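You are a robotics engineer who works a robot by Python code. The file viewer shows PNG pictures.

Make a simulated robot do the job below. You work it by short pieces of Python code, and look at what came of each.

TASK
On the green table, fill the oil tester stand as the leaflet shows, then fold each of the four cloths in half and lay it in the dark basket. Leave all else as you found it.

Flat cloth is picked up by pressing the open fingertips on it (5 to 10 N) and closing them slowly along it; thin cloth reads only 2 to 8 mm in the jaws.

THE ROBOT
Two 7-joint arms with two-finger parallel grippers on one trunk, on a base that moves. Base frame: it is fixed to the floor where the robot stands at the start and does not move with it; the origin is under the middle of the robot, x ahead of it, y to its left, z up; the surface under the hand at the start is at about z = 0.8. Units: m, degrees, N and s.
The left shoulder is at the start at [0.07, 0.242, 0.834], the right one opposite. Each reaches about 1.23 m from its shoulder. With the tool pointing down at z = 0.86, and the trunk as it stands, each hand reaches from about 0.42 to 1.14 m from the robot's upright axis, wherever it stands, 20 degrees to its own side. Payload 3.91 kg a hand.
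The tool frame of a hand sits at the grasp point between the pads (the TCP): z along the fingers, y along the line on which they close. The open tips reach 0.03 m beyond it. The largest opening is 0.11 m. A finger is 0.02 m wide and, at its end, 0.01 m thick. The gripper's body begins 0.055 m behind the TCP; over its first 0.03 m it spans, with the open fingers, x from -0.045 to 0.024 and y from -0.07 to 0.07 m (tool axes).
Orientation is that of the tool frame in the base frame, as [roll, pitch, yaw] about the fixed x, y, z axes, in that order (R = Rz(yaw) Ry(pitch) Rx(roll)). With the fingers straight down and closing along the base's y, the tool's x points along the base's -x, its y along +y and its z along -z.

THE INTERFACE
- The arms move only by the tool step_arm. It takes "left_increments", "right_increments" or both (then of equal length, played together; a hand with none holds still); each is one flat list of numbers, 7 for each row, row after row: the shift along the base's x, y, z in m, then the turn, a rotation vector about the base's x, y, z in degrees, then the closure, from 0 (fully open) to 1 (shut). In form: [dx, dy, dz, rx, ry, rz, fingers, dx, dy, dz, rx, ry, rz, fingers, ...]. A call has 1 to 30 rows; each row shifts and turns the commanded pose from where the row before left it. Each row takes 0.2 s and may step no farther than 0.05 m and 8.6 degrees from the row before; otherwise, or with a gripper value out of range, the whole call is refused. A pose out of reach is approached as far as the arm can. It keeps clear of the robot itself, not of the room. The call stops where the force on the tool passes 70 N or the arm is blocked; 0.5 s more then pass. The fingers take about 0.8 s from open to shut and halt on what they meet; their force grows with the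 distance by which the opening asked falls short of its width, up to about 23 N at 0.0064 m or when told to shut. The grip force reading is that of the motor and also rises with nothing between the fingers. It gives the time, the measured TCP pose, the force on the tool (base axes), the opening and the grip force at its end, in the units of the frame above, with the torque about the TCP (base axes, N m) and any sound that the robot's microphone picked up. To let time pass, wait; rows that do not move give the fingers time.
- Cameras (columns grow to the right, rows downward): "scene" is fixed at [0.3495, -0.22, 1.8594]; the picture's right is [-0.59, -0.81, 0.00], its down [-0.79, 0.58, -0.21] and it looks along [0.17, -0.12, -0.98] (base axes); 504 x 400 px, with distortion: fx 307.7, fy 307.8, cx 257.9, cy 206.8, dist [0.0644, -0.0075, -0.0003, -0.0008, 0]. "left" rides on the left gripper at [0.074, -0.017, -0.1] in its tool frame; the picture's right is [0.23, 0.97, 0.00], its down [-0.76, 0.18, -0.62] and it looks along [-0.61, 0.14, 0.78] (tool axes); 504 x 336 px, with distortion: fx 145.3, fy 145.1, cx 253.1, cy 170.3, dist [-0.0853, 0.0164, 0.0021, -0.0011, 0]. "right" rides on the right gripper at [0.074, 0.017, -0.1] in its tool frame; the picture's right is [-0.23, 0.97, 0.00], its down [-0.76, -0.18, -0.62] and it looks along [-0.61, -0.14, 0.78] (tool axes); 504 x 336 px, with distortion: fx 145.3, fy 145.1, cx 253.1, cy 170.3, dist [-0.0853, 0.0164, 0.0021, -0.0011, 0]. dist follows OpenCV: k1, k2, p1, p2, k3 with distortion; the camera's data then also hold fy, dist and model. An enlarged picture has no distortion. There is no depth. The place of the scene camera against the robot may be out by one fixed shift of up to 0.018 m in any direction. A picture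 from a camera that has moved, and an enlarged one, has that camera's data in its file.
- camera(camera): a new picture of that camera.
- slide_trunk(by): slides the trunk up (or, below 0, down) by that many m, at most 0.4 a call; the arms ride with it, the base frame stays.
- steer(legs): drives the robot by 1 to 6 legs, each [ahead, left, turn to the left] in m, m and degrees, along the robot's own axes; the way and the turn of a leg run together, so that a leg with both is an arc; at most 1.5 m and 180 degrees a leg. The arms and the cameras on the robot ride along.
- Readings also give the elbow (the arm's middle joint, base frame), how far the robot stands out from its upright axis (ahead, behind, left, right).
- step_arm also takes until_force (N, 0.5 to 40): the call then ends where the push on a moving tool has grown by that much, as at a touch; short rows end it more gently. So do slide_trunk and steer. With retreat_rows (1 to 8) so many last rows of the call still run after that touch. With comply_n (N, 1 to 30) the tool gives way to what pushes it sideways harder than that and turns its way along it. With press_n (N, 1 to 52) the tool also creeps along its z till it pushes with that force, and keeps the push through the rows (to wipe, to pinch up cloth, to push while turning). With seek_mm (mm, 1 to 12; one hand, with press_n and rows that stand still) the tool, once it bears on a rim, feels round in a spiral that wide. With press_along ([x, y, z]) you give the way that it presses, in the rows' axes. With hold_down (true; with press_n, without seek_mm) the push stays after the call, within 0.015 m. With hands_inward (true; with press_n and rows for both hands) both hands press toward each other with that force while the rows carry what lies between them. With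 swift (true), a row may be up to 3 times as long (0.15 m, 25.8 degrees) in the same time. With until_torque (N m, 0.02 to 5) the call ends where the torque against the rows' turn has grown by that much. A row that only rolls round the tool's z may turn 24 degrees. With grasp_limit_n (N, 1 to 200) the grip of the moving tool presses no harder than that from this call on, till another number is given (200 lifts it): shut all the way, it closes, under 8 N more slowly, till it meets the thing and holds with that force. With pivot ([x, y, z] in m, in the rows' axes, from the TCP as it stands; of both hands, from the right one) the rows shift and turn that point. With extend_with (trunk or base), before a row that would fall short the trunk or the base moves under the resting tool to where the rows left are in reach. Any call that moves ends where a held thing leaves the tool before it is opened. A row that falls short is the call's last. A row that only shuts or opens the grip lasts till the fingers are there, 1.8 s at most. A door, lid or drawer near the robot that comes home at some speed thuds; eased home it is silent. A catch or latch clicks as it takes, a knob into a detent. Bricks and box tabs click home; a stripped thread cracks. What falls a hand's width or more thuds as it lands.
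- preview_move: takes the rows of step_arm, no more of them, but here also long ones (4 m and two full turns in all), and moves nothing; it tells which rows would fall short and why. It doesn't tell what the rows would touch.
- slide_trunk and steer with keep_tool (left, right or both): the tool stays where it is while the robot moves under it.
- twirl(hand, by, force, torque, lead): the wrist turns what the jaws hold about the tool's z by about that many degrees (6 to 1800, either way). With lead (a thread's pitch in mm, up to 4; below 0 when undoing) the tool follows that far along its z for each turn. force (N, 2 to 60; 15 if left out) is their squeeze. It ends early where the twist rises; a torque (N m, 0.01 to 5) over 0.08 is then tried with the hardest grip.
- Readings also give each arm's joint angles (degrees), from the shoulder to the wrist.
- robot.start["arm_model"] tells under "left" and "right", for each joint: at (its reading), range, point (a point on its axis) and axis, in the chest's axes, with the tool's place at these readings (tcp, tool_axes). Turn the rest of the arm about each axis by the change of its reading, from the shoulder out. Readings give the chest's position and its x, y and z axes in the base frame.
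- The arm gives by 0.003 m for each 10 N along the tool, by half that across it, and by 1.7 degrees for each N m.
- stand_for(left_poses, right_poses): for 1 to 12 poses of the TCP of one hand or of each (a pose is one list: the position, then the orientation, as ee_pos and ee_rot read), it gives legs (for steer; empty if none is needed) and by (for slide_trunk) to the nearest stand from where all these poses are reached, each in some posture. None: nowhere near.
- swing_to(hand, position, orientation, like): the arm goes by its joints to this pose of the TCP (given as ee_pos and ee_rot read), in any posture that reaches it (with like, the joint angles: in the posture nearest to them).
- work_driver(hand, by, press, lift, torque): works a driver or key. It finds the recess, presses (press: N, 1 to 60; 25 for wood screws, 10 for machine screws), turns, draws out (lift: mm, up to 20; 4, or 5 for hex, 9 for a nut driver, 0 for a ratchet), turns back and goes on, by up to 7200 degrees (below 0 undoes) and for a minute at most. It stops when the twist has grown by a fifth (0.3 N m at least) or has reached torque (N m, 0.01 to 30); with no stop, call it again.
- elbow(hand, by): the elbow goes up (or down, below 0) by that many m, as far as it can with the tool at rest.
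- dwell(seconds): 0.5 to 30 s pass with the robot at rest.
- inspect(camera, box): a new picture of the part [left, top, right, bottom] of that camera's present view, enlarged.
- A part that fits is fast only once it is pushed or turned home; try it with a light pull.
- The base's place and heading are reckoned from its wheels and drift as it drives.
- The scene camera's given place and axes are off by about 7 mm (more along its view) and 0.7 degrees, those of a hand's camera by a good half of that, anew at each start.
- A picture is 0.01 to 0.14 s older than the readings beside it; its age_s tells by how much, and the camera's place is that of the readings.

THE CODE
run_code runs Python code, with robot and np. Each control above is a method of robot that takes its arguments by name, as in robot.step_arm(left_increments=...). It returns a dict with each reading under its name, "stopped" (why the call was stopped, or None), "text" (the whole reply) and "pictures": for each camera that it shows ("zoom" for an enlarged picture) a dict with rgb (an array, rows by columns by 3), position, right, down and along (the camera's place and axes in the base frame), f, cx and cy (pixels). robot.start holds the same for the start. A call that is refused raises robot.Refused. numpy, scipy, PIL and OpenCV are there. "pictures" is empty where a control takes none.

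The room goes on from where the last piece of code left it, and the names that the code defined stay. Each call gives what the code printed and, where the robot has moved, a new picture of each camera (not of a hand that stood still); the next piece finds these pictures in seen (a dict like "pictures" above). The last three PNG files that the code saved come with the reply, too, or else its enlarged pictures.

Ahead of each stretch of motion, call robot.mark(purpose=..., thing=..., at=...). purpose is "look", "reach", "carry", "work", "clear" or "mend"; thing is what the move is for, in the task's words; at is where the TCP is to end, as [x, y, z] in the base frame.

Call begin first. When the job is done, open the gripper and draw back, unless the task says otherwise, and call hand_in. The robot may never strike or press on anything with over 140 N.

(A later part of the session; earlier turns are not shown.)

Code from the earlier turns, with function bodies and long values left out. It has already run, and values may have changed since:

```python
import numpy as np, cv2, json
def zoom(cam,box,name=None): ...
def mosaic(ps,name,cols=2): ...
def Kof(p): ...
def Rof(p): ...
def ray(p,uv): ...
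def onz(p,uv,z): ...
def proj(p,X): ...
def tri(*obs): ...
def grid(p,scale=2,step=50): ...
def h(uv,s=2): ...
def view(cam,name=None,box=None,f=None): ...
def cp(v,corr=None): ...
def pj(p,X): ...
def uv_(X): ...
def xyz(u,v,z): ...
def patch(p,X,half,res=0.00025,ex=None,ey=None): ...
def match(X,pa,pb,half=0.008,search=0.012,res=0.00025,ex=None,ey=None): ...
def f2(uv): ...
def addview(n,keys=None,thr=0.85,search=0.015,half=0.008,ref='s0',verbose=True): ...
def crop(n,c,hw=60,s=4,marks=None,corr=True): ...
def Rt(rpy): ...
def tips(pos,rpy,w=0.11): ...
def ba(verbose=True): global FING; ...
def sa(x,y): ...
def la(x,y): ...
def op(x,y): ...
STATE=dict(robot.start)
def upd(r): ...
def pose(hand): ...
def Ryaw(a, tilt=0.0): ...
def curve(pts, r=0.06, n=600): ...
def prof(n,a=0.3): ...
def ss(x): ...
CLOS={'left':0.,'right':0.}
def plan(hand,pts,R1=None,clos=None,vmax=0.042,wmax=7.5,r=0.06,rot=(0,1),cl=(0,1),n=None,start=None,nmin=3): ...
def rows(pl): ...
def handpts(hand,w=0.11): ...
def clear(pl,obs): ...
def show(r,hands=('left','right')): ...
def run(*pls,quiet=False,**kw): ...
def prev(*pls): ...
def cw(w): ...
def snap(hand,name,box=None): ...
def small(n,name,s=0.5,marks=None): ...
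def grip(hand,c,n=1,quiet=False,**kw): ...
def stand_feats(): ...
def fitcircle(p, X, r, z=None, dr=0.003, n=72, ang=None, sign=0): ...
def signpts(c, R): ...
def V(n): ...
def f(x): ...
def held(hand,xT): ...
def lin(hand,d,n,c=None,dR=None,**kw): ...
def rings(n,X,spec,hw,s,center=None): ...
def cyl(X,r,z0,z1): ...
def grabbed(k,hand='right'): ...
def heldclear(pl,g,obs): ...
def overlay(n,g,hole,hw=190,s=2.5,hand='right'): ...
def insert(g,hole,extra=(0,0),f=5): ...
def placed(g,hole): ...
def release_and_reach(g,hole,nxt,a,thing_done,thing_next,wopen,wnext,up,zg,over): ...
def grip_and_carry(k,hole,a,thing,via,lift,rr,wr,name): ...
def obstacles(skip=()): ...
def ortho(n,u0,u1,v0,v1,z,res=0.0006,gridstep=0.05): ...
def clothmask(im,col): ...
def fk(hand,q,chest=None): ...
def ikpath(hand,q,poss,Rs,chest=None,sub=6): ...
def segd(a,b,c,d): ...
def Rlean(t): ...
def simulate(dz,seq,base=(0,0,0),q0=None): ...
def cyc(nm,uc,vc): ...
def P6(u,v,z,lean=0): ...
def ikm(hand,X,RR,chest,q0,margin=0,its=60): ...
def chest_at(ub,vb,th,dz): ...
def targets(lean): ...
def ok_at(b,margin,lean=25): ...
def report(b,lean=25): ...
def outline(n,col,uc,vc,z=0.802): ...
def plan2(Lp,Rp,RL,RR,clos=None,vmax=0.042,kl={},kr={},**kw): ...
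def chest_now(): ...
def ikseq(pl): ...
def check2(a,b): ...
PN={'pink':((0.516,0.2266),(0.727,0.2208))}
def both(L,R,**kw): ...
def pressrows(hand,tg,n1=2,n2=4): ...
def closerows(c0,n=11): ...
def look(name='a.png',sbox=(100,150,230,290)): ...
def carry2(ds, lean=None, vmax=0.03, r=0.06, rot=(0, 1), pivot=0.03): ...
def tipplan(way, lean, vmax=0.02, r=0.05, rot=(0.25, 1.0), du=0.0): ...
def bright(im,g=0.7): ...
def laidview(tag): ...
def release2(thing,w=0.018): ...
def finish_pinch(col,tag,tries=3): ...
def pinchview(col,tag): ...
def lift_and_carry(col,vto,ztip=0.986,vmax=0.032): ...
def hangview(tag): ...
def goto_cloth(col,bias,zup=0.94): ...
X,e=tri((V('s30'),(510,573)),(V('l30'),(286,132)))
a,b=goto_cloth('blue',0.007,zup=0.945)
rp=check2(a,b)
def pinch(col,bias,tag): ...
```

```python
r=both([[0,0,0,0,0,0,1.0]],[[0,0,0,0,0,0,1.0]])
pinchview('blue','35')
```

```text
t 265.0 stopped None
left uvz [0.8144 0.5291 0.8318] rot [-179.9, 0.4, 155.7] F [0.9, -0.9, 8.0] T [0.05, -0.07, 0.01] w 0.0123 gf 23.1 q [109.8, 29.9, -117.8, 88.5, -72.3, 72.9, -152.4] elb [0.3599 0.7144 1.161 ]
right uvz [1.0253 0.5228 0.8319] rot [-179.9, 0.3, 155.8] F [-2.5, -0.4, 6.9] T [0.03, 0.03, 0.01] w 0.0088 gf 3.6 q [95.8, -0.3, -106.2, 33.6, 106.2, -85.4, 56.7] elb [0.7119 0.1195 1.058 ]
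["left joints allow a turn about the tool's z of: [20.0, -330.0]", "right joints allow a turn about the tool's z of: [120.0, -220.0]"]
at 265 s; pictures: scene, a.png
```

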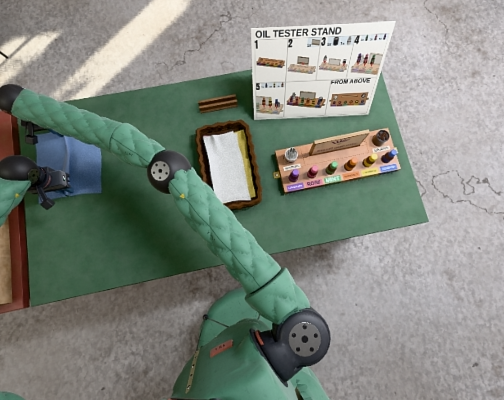

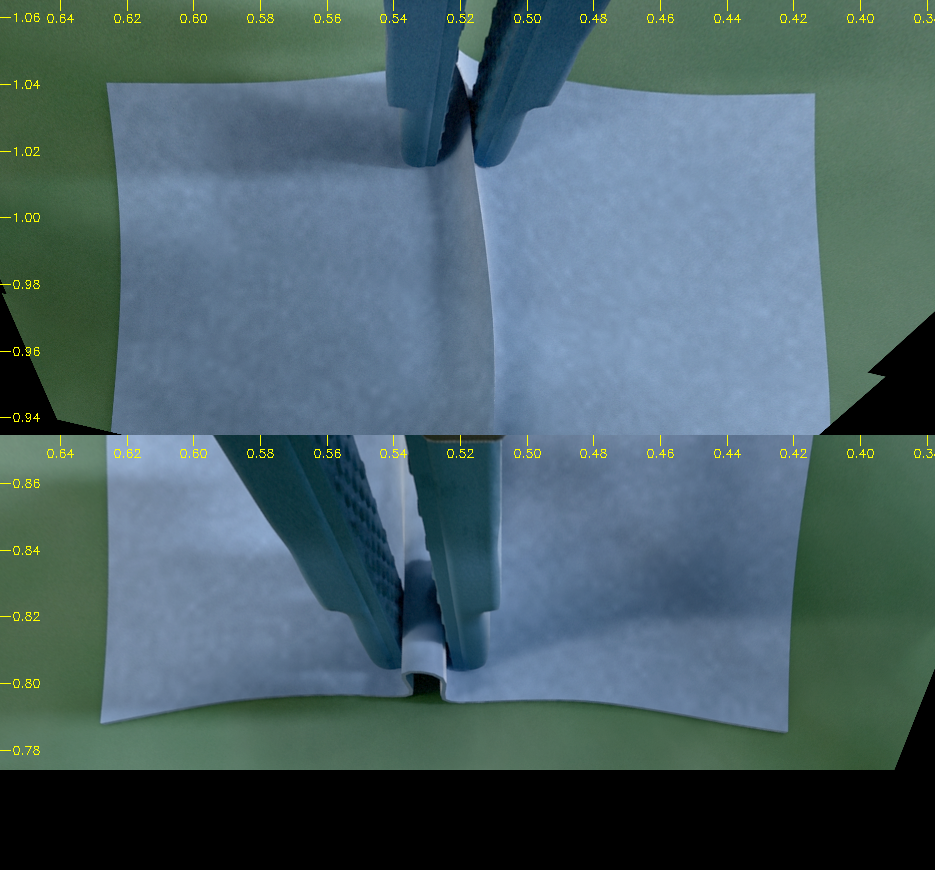

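```python
r=upd(robot.step_arm(right_increments=[0,0,0,0,0,0,1.0]*3));CLOS['right']=1.0;show(r)
```

```text
t 265.7 stopped None
left uvz [0.8144 0.5291 0.8318] rot [-179.9, 0.4, 155.7] F [0.9, -0.9, 8.0] T [0.06, -0.08, 0.01] w 0.0123 gf 23.0 q [109.8, 29.9, -117.8, 88.5, -72.3, 72.9, -152.4] elb [0.3599 0.7144 1.161 ]
right uvz [1.0253 0.5228 0.8319] rot [-179.9, 0.3, 155.8] F [-2.5, -0.4, 6.8] T [0.03, 0.04, 0.01] w 0.0088 gf 3.5 q [95.8, -0.3, -106.2, 33.6, 106.2, -85.4, 56.7] elb [0.7119 0.1195 1.058 ]
at 266 s; pictures: scene
```

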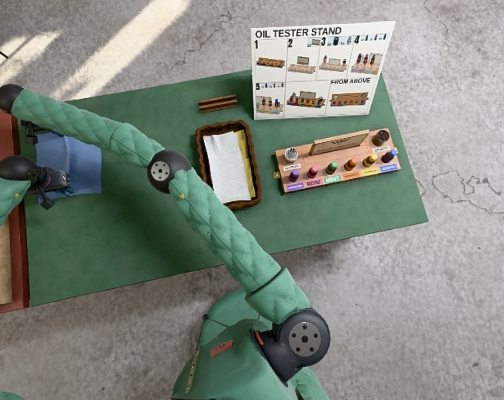

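```python
r=upd(robot.step_arm(right_increments=[0,0,0,0,0,0,cw(0.004),0,0,0,0,0,0,1.0]));CLOS['right']=1.0;show(r,['right'])
```

```text
t 267.5 stopped None
right uvz [1.0254 0.5226 0.8321] rot [180.0, 0.3, 155.8] F [-0.4, -0.9, 1.0] T [0.08, -0.05, -0.01] w 0.0024 gf 23.2 q [95.9, 0.0, -106.0, 34.1, 106.0, -85.4, 56.9] elb [0.7131 0.1168 1.059 ]
at 267 s; pictures: scene, right
```

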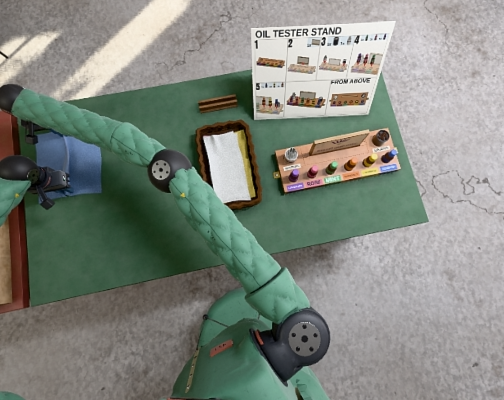

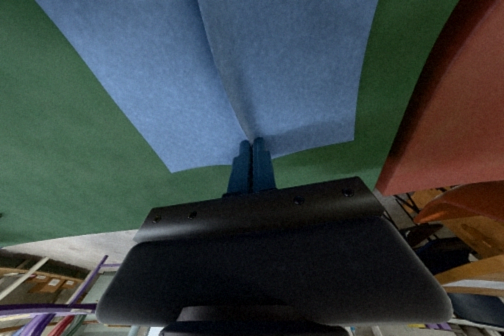

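```python
r=lift_and_carry('blue',0.040,ztip=0.99,vmax=0.038)
if not r['stopped']: hangview('36')
else: look()
```

```text
rows 24 hand gap [0.06 0.06 0.06 0.06 0.06 0.06 0.06 0.05 0.05 0.05 0.05 0.05 0.05 0.05 0.05 0.05 0.05 0.05 0.05 0.05 0.05 0.05 0.05 0.05 0.05] 
arm gap [0.05 0.05 0.05 0.05 0.05 0.05 0.05 0.04 0.05 0.06 0.06 0.06 0.06 0.06 0.06 0.06 0.06 0.06 0.06 0.06 0.06 0.06 0.06 0.06 0.06]
end q [ 127.    2. -103.  101.  -55.   75. -114.] [ 119.   58. -105.  104.  107.  -95.   69.] err 0.0002 min elbow z 1.05
room 0.14 0.14
every row is in reach
t 273.2 stopped None
left uvz [0.6828 0.0428 1.0162] rot [-180.0, -0.2, 155.7] F [-0.3, -0.1, 0.0] T [0.01, -0.07, 0.0] w 0.0121 gf 23.1 q [126.1, 2.5, -102.5, 101.7, -55.9, 74.4, -113.9] elb [0.4458 0.4756 1.326 ]
right uvz [0.8938 0.0355 1.0161] rot [-180.0, 0.1, 155.8] F [-0.4, -0.1, -0.5] T [0.05, -0.03, 0.01] w 0.0024 gf 22.6 q [118.5, 57.5, -104.9, 104.3, 106.1, -95.2, 69.7] elb [ 0.6781 -0.418   1.158 ]
at 273 s; pictures: scene, right, left, a.png
```

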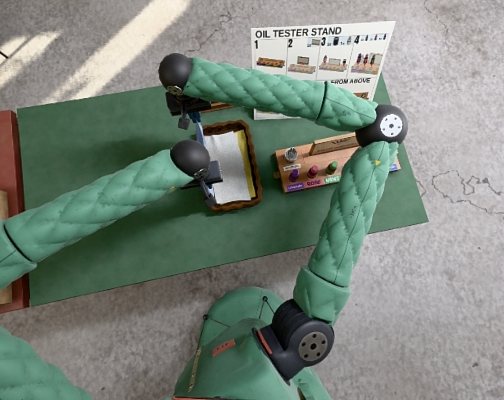

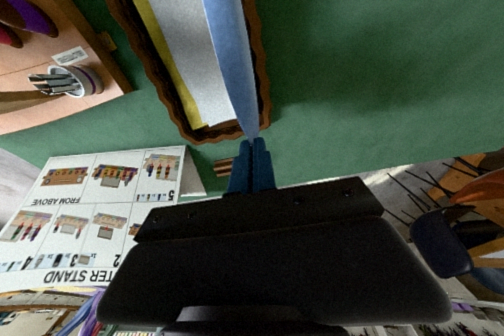

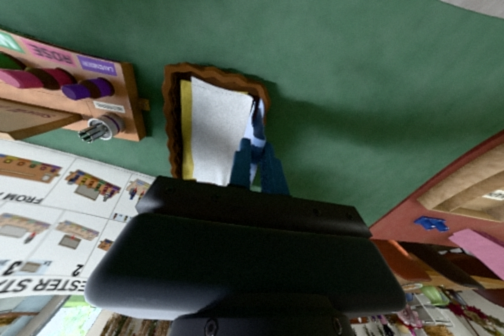

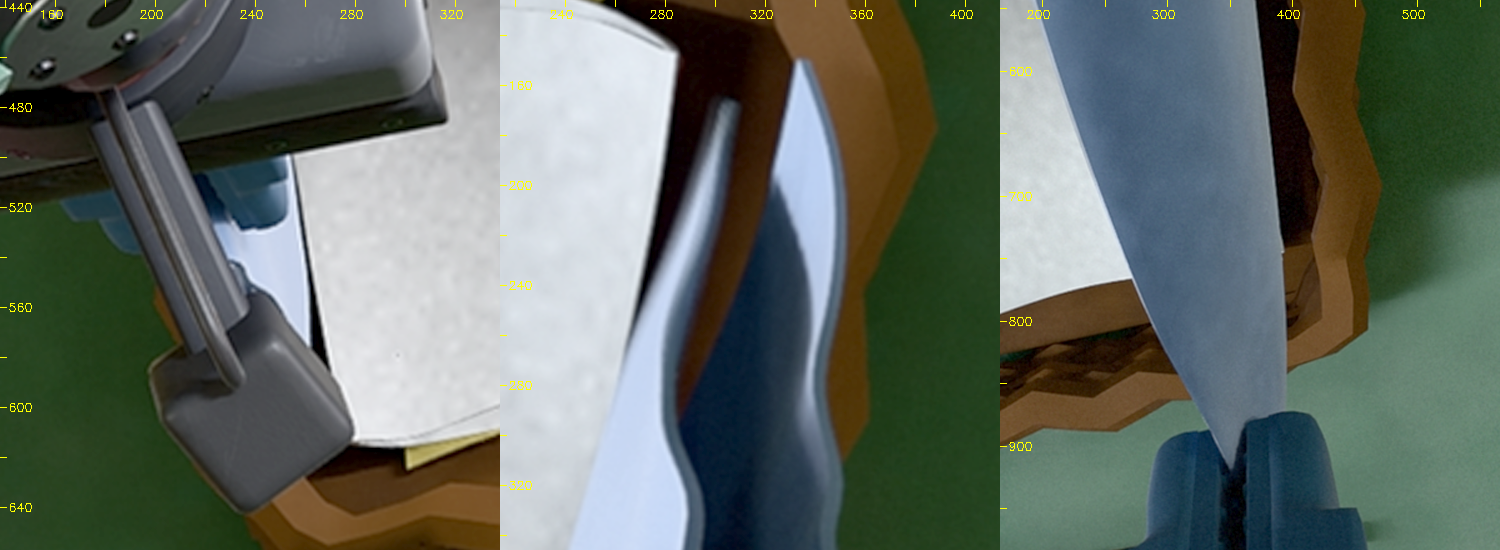

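```python
X,e=tri((V('s33'),pj(V('s33'),xyz(0.916,0.0405,0.82))),(V('r36'),(392,745)));print('white far fold',uv_(X),e)
X,e=tri((V('s36'),(277,612)),(V('l36'),(285,147)));print('white near fold',uv_(X),e)
for uv in((305,166),(334,150)): print(uv_(onz(V('l36'),uv,0.874)))
snap('left','l37',box=[160,60,290,190])
X,e=tri((V('s33'),pj(V('s33'),xyz(0.6525,-0.082,0.82))),(V('l37'),pj(V('l37'),xyz(0.6525,-0.082,0.82))))
mosaic([bright(ortho(n,0.62,0.80,-0.14,0.08,0.82,0.0004,0.02)) for n in('s33','l37')],'a.png',2)
```

```text
white far fold [0.9142 0.0404 0.8235] [0.0002, 0.0002]
white near fold [0.6629 0.0356 0.8386] [0.0002, 0.0002]
[0.6594 0.0408 0.874 ]
[0.6534 0.0478 0.874 ]
at 273 s; pictures: a.png
```

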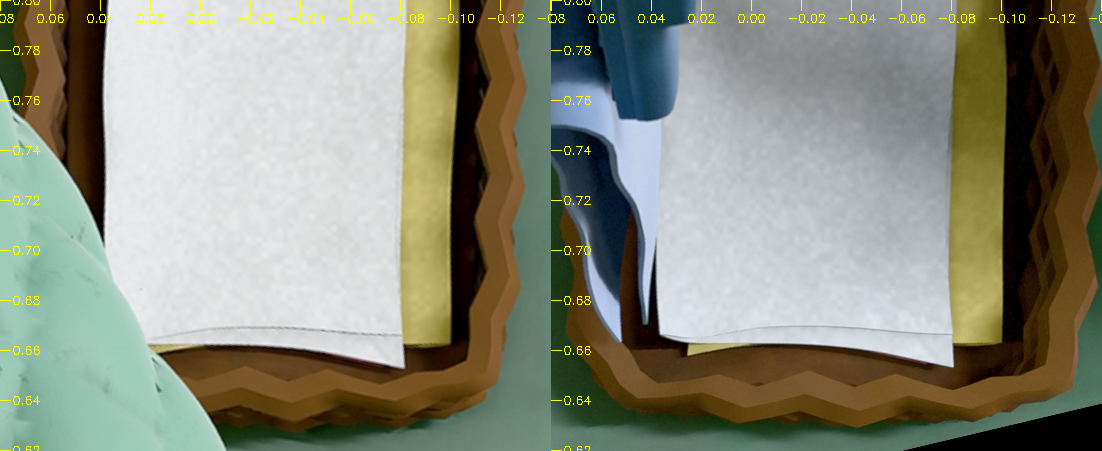

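```python
a,b=tipplan([(0.034,0.97),(0.033,0.946),(0.007,0.932),(-0.078,0.838)],12,vmax=0.015,r=[0.01,0.008,0.02],rot=(0.4,1.0),du=0.002)
rp=check2(a,b);print(uv_(a['pos']+np.array([R@[0,0,0.03] for R in a['R']]))[:,1:].round(3).tolist())
if 'every row is in reach' in rp['text']:
    robot.mark(purpose='carry',thing='folded blue cloth into the dark basket',at=b['pos'][-1].tolist())
    r=run(a,b)
    NIN=4;laidview('38')
```

```text
rows 18 hand gap [0.05 0.05 0.05 0.05 0.05 0.05 0.05 0.05 0.05 0.05 0.05 0.05 0.05 0.05 0.05 0.05 0.05 0.05 0.05] 
arm gap [0.06 0.06 0.06 0.06 0.06 0.06 0.06 0.06 0.06 0.06 0.06 0.06 0.06 0.06 0.06 0.06 0.06 0.06 0.06]
end q [ 123.  -18. -110.   94.  -60.   74. -106.] [ 110.   75. -108.  111.  101.  -79.   59.] err 0.0003 min elbow z 1.05
room 0.029 0.027
every row is in reach
[[0.043, 0.986], [0.042, 0.985], [0.041, 0.981], [0.039, 0.972], [0.037, 0.961], [0.035, 0.947], [0.024, 0.939], [0.012, 0.931], [0.001, 0.921], [-0.009, 0.911], [-0.019, 0.9], [-0.028, 0.889], [-0.038, 0.878], [-0.048, 0.868], [-0.057, 0.857], [-0.065, 0.849], [-0.07, 0.842], [-0.074, 0.839], [-0.074, 0.838]]
t 277.4 stopped None
left uvz [ 0.6841 -0.0797  0.8676] rot [167.9, 0.2, 155.8] F [-1.1, -0.1, -0.3] T [0.02, -0.18, -0.03] w 0.0121 gf 23.0 q [122.9, -17.4, -109.6, 94.0, -61.0, 73.3, -105.3] elb [0.5111 0.3043 1.277 ]
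right uvz [ 0.8957 -0.0877  0.8666] rot [168.2, 0.0, 155.7] F [-0.6, 0.1, -0.3] T [-0.03, -0.04, 0.0] w 0.0024 gf 23.1 q [110.0, 74.9, -107.9, 111.1, 100.8, -79.3, 59.1] elb [ 0.6009 -0.5362  1.062 ]
at 277 s; pictures: scene, right, left, a.png
```

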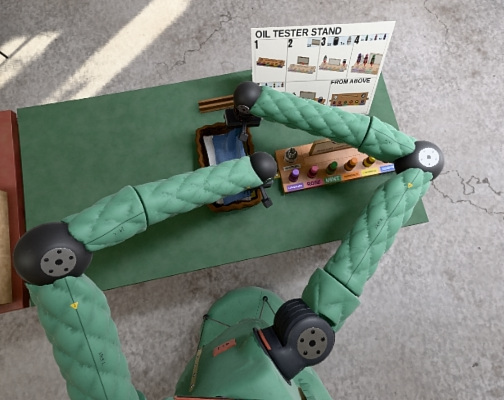

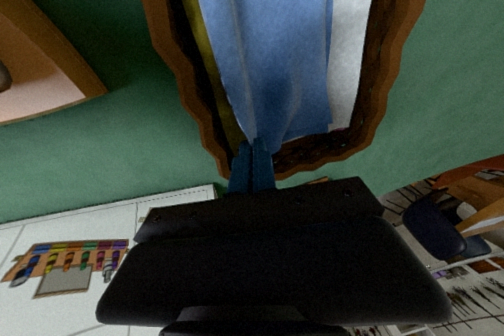

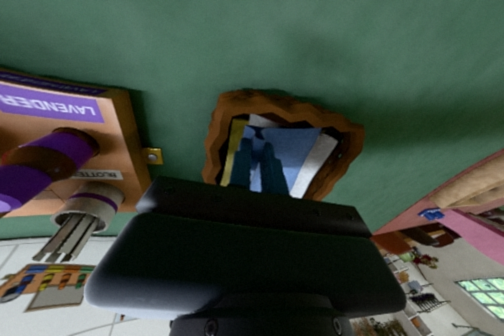

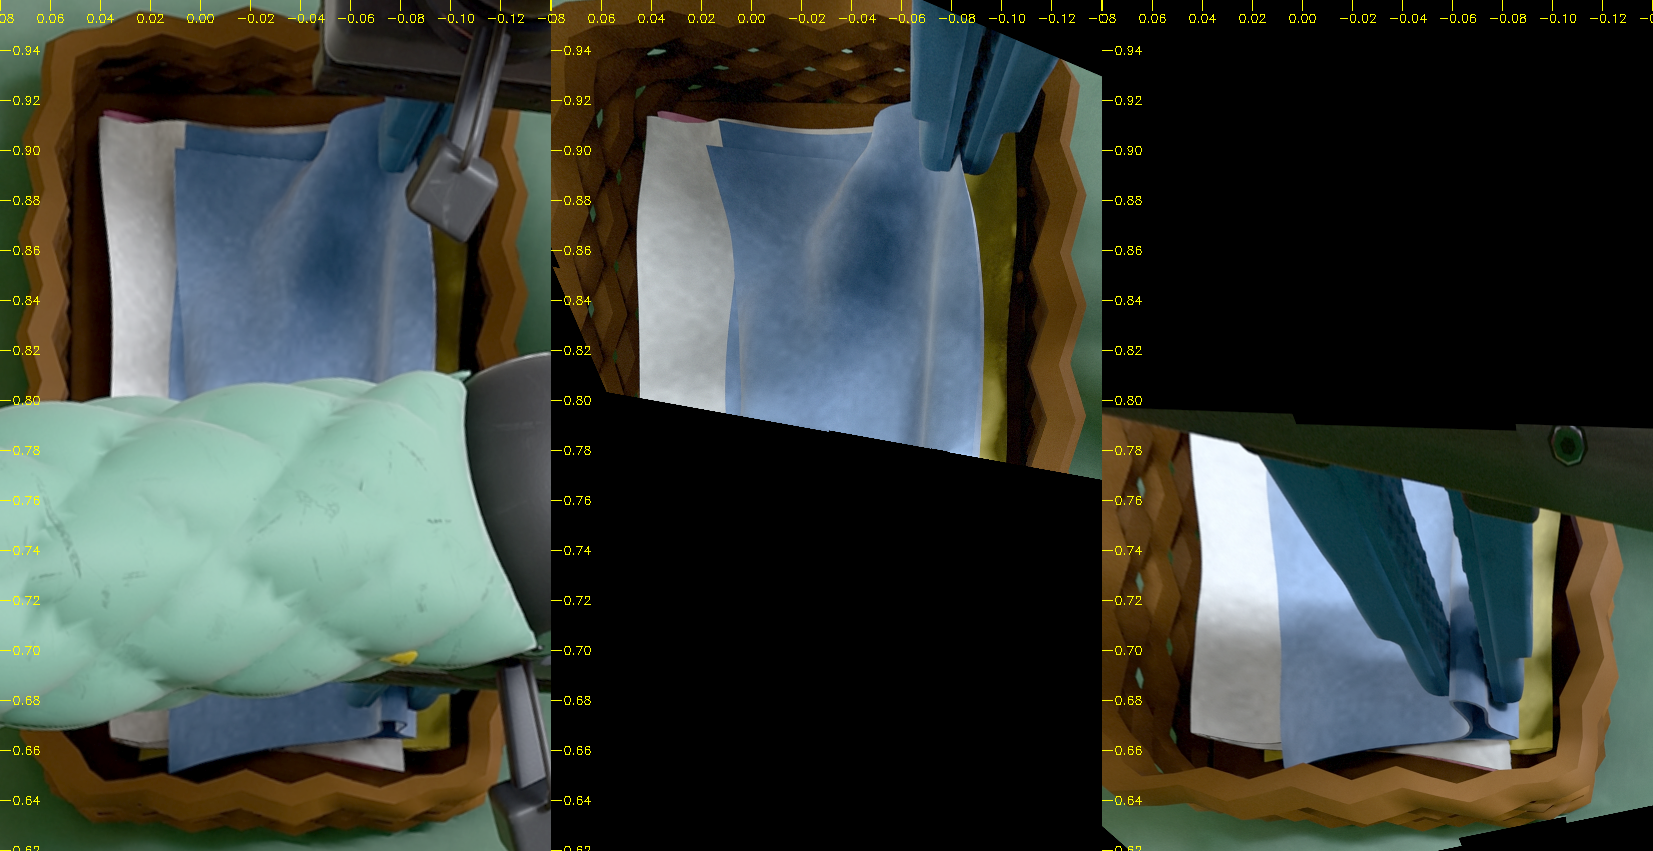

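```python
mosaic([bright(crop('r38',pj(V('r38'),xyz(0.87,-0.04,0.83)),(400,330),1.5),0.7)],'a.png',1)
mosaic([bright(crop('l38',pj(V('l38'),xyz(0.675,-0.04,0.83)),(300,150),2.2),0.6)],'b.png',1)
mosaic([bright(crop('s38',pj(V('s38'),xyz(0.875,-0.04,0.83)),(130,110),4),0.7),bright(crop('s38',pj(V('s38'),xyz(0.675,-0.04,0.83)),(130,50),4),0.7)],'c.png',1)
```

```text
at 277 s; pictures: a.png, b.png, c.png
```

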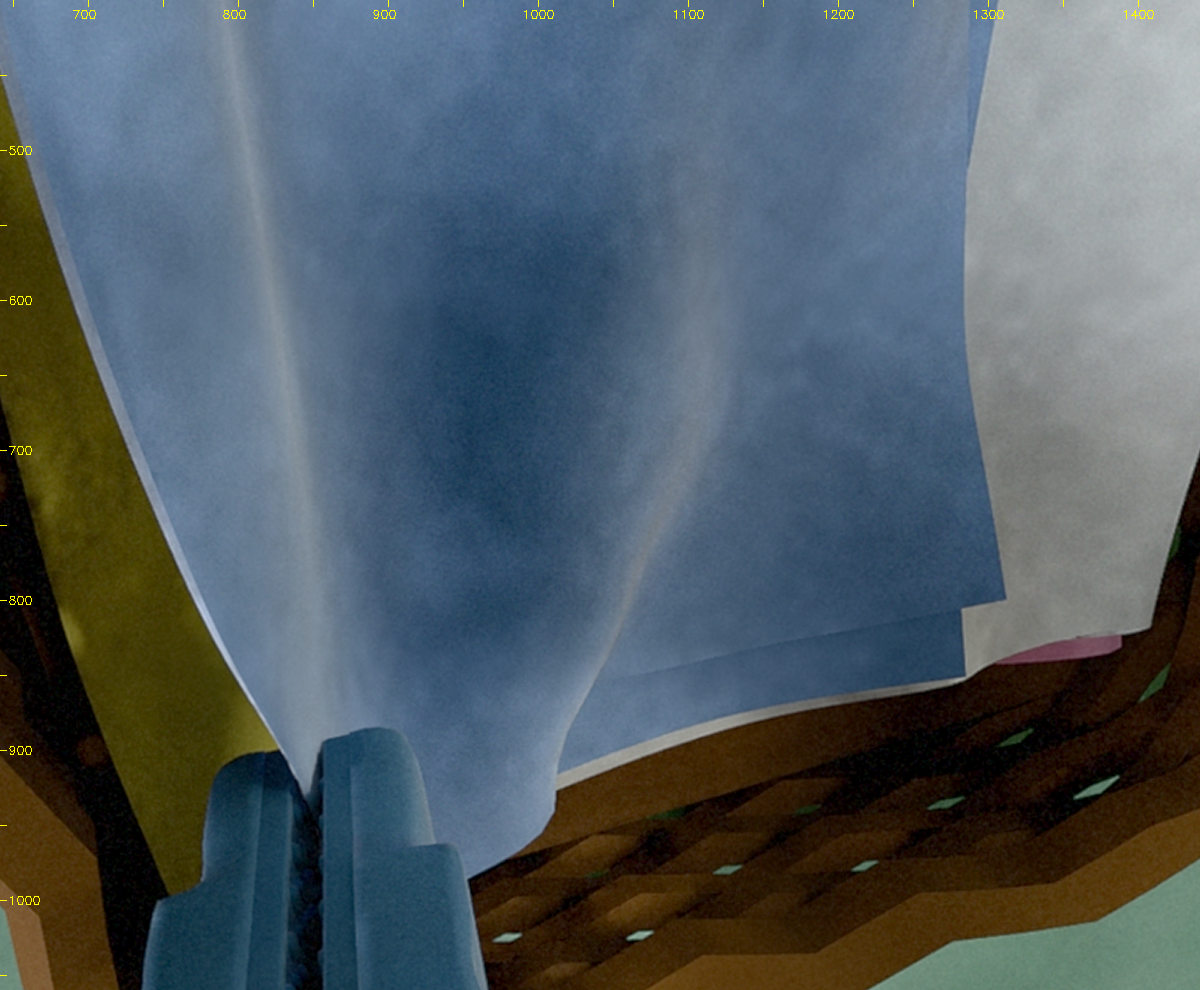

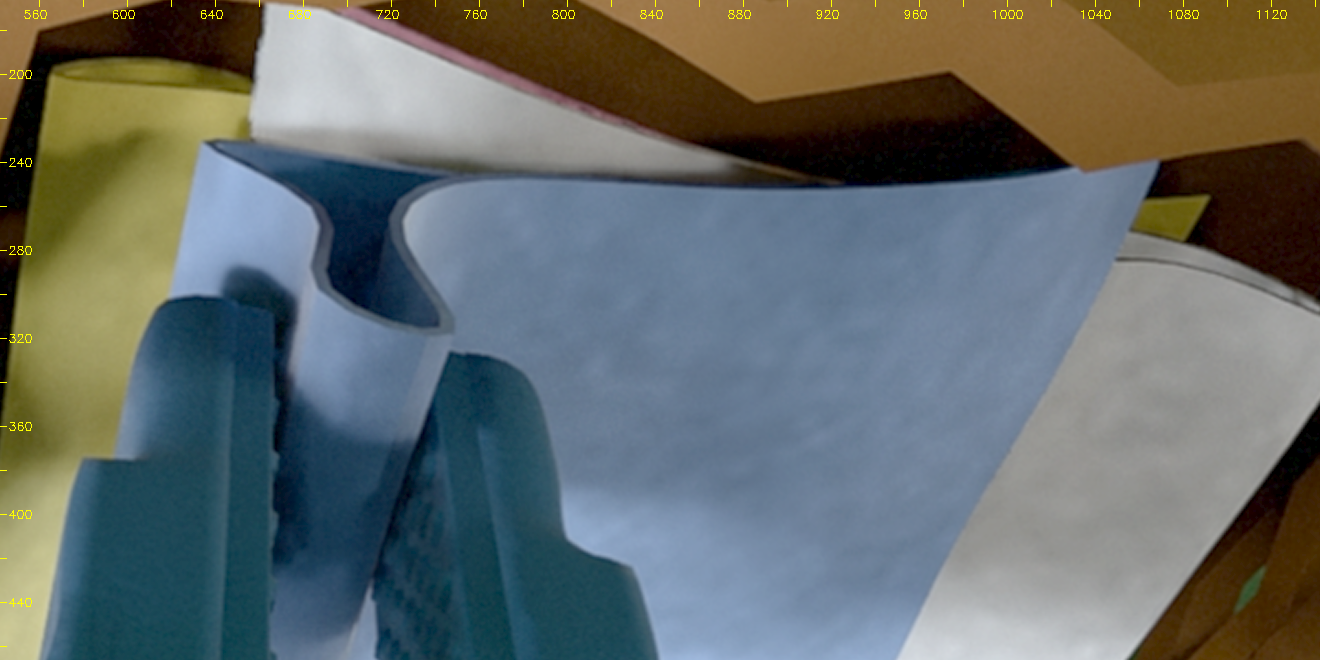

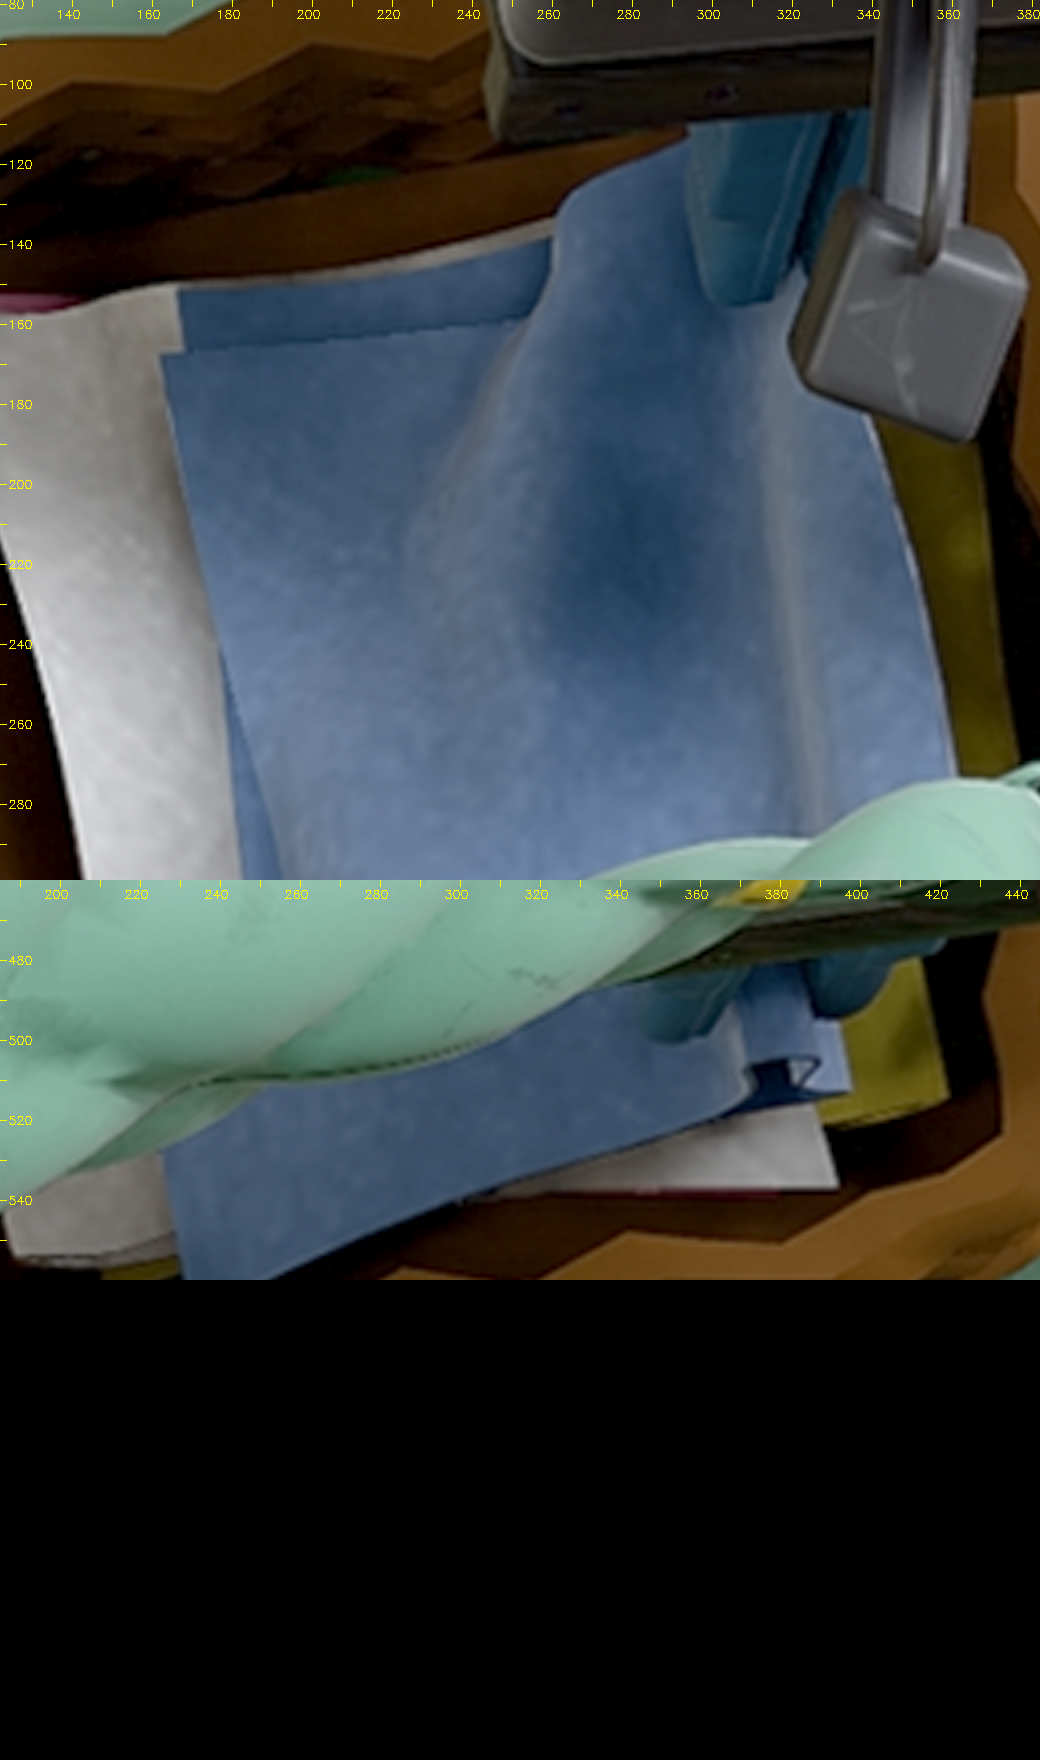

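```python
a,b=tipplan([(-0.090,0.849)],12,vmax=0.008)
robot.mark(purpose='carry',thing='folded blue cloth into the dark basket',at=b['pos'][-1].tolist())
r=run(a,b)
laidview('39')
```

```text
t 278.6 stopped None
left uvz [ 0.6852 -0.0923  0.8785] rot [167.7, -0.4, 155.8] F [-0.8, 0.3, -0.8] T [-0.01, -0.14, -0.03] w 0.0121 gf 23.0 q [123.5, -18.4, -108.9, 92.3, -59.3, 74.4, -106.1] elb [0.5084 0.2932 1.28  ]
right uvz [ 0.8955 -0.1004  0.8776] rot [167.7, 0.0, 155.7] F [-0.4, 0.0, -0.5] T [0.0, -0.03, 0.01] w 0.0024 gf 22.8 q [110.7, 76.2, -107.3, 111.0, 101.5, -80.3, 58.0] elb [ 0.5921 -0.5435  1.061 ]
at 279 s; pictures: scene, right, left, a.png
```

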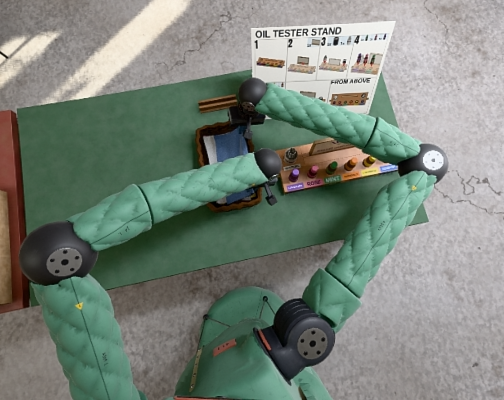

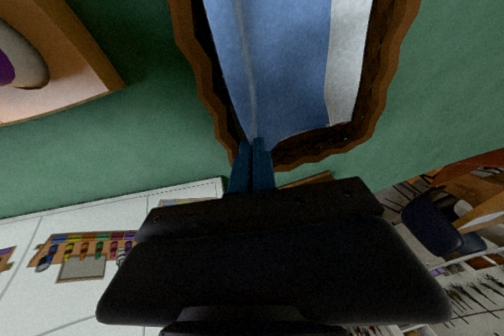

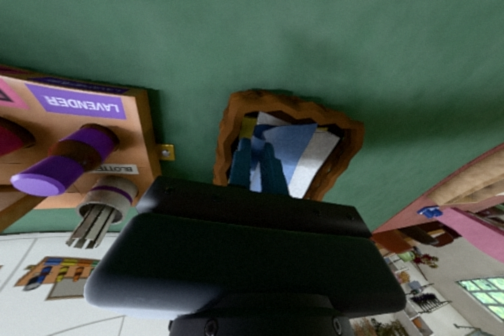

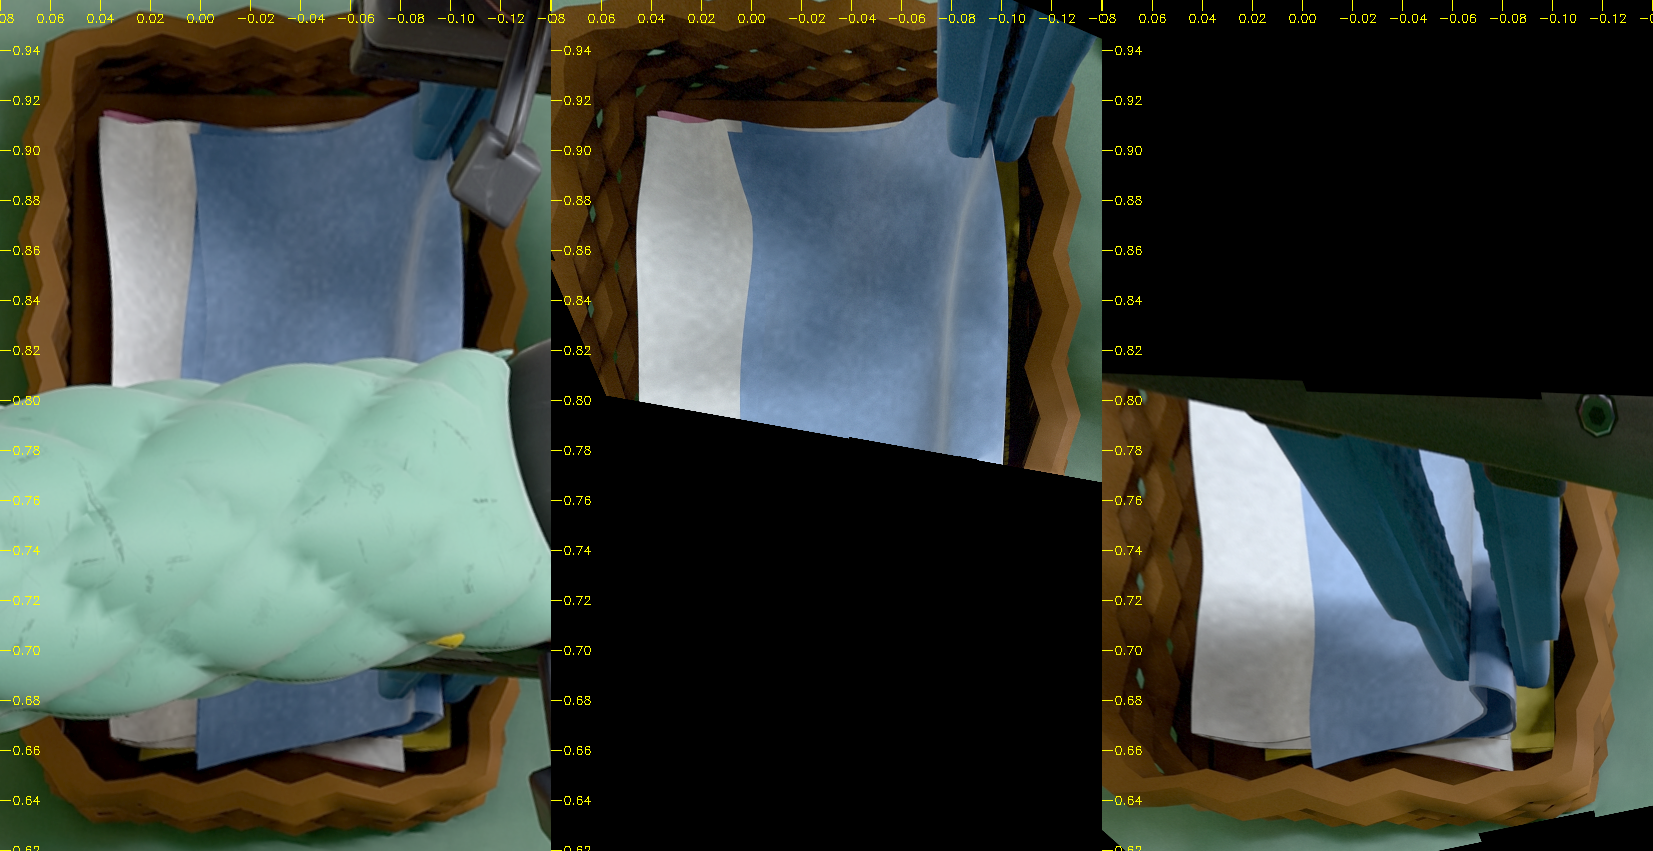

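```python
a,b=tipplan([(-0.045,0.955),(0.01,0.972),(0.040,0.968)],0,vmax=0.024,r=[0.05,0.02],rot=(0,0.7),du=0.001)
rp=check2(a,b)
robot.mark(purpose='mend',thing='blue cloth: lay it again, clear of the basket wall',at=b['pos'][-1].tolist())
r=run(a,b)
hangview('40')
small('r40','b.png',0.8)
```

```text
rows 11 hand gap [0.05 0.05 0.05 0.05 0.05 0.05 0.05 0.05 0.05 0.05 0.05 0.05] 
arm gap [0.05 0.06 0.06 0.06 0.06 0.06 0.06 0.06 0.06 0.06 0.06 0.06]
end q [ 125.    3. -103.  102.  -57.   74. -114.] [ 117.   57. -105.  104.  105.  -94.   70.] err 0.0002 min elbow z 1.05
room 0.028 0.026
every row is in reach
t 281.7 stopped None
left uvz [0.6857 0.0432 0.9988] rot [180.0, 0.0, 155.6] F [-0.3, -0.6, -0.5] T [0.07, -0.07, 0.0] w 0.0121 gf 23.1 q [125.1, 2.2, -103.3, 102.1, -57.2, 73.3, -113.4] elb [0.4516 0.4749 1.318 ]
right uvz [0.897  0.0357 0.9979] rot [179.8, -0.1, 155.5] F [-0.3, -0.3, -0.5] T [0.05, -0.01, 0.0] w 0.0024 gf 22.7 q [117.4, 57.8, -105.5, 104.6, 105.4, -93.8, 69.8] elb [ 0.6794 -0.4185  1.151 ]
at 283 s; pictures: scene, right, left, a.png, b.png
```

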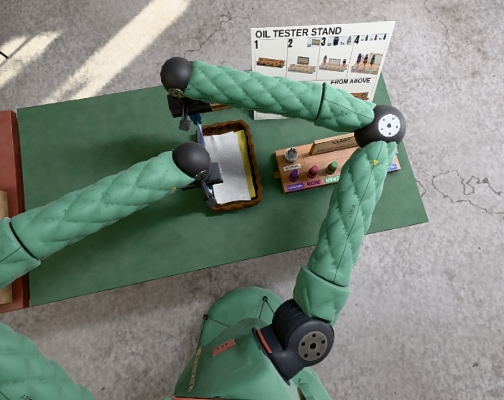

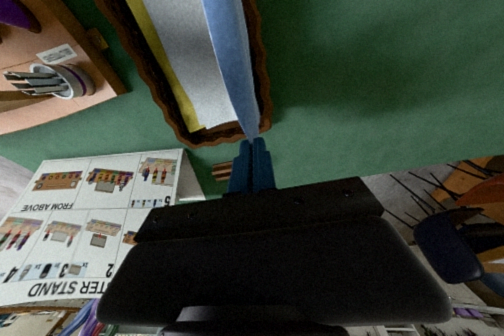

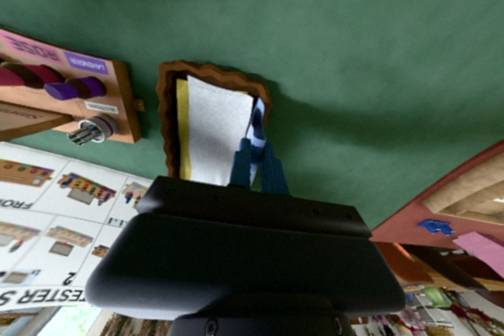

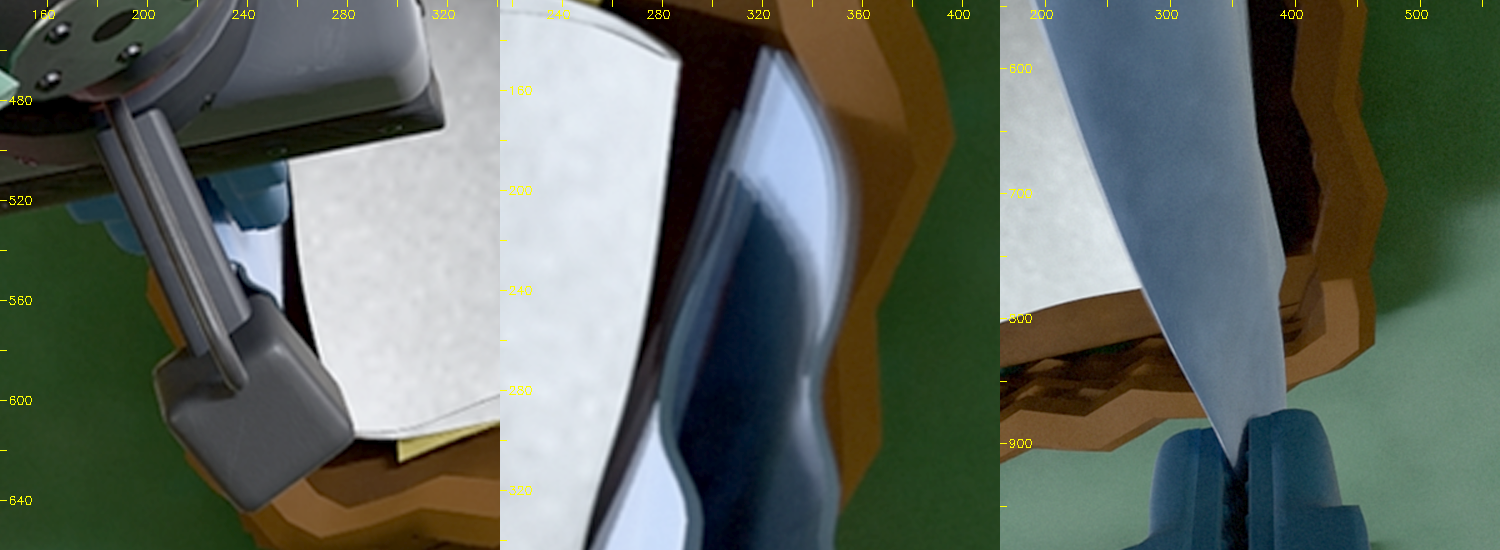

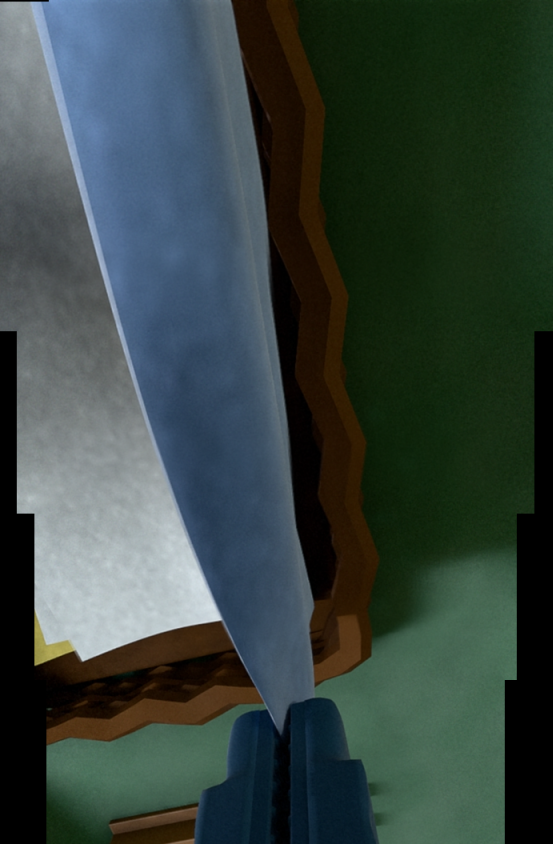

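```python
a,b=tipplan([(0.039,0.934),(0.017,0.918),(-0.068,0.840)],14,vmax=0.014,r=[0.01,0.02],rot=(0.35,1.0))
rp=check2(a,b);print(uv_(a['pos']+np.array([R@[0,0,0.03] for R in a['R']]))[:,1:].round(3).tolist())
if 'every row is in reach' in rp['text']:
    robot.mark(purpose='mend',thing='folded blue cloth into the dark basket',at=b['pos'][-1].tolist())
    r=run(a,b)
    laidview('41')
```

```text
rows 17 hand gap [0.06 0.06 0.06 0.06 0.06 0.06 0.06 0.06 0.06 0.06 0.06 0.06 0.05 0.05 0.05 0.05 0.05 0.05] 
arm gap [0.06 0.06 0.06 0.06 0.07 0.07 0.07 0.07 0.06 0.06 0.06 0.06 0.06 0.06 0.06 0.06 0.06 0.06]
end q [ 123.  -18. -110.   94.  -60.   75. -106.] [ 110.   75. -108.  111.  102.  -77.   59.] err 0.0003 min elbow z 1.05
room 0.038 0.031
every row is in reach
[[0.043, 0.969], [0.043, 0.968], [0.043, 0.963], [0.043, 0.954], [0.043, 0.942], [0.037, 0.931], [0.026, 0.922], [0.016, 0.914], [0.005, 0.904], [-0.005, 0.895], [-0.015, 0.886], [-0.025, 0.876], [-0.035, 0.867], [-0.045, 0.858], [-0.054, 0.85], [-0.06, 0.845], [-0.063, 0.841], [-0.064, 0.84]]
t 287.2 stopped None
left uvz [ 0.6854 -0.0713  0.869 ] rot [166.2, 0.2, 155.7] F [-1.2, 0.1, -0.8] T [0.0, -0.18, -0.04] w 0.0121 gf 23.1 q [122.9, -17.1, -109.8, 94.1, -61.4, 74.8, -105.5] elb [0.5098 0.307  1.278 ]
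right uvz [ 0.8965 -0.0786  0.8683] rot [166.2, -0.1, 155.6] F [-0.6, 0.3, -1.0] T [-0.04, -0.05, 0.0] w 0.0024 gf 23.0 q [108.7, 74.7, -106.3, 110.9, 101.7, -77.9, 59.1] elb [ 0.6032 -0.5341  1.06  ]
at 287 s; pictures: scene, right, left, a.png
```

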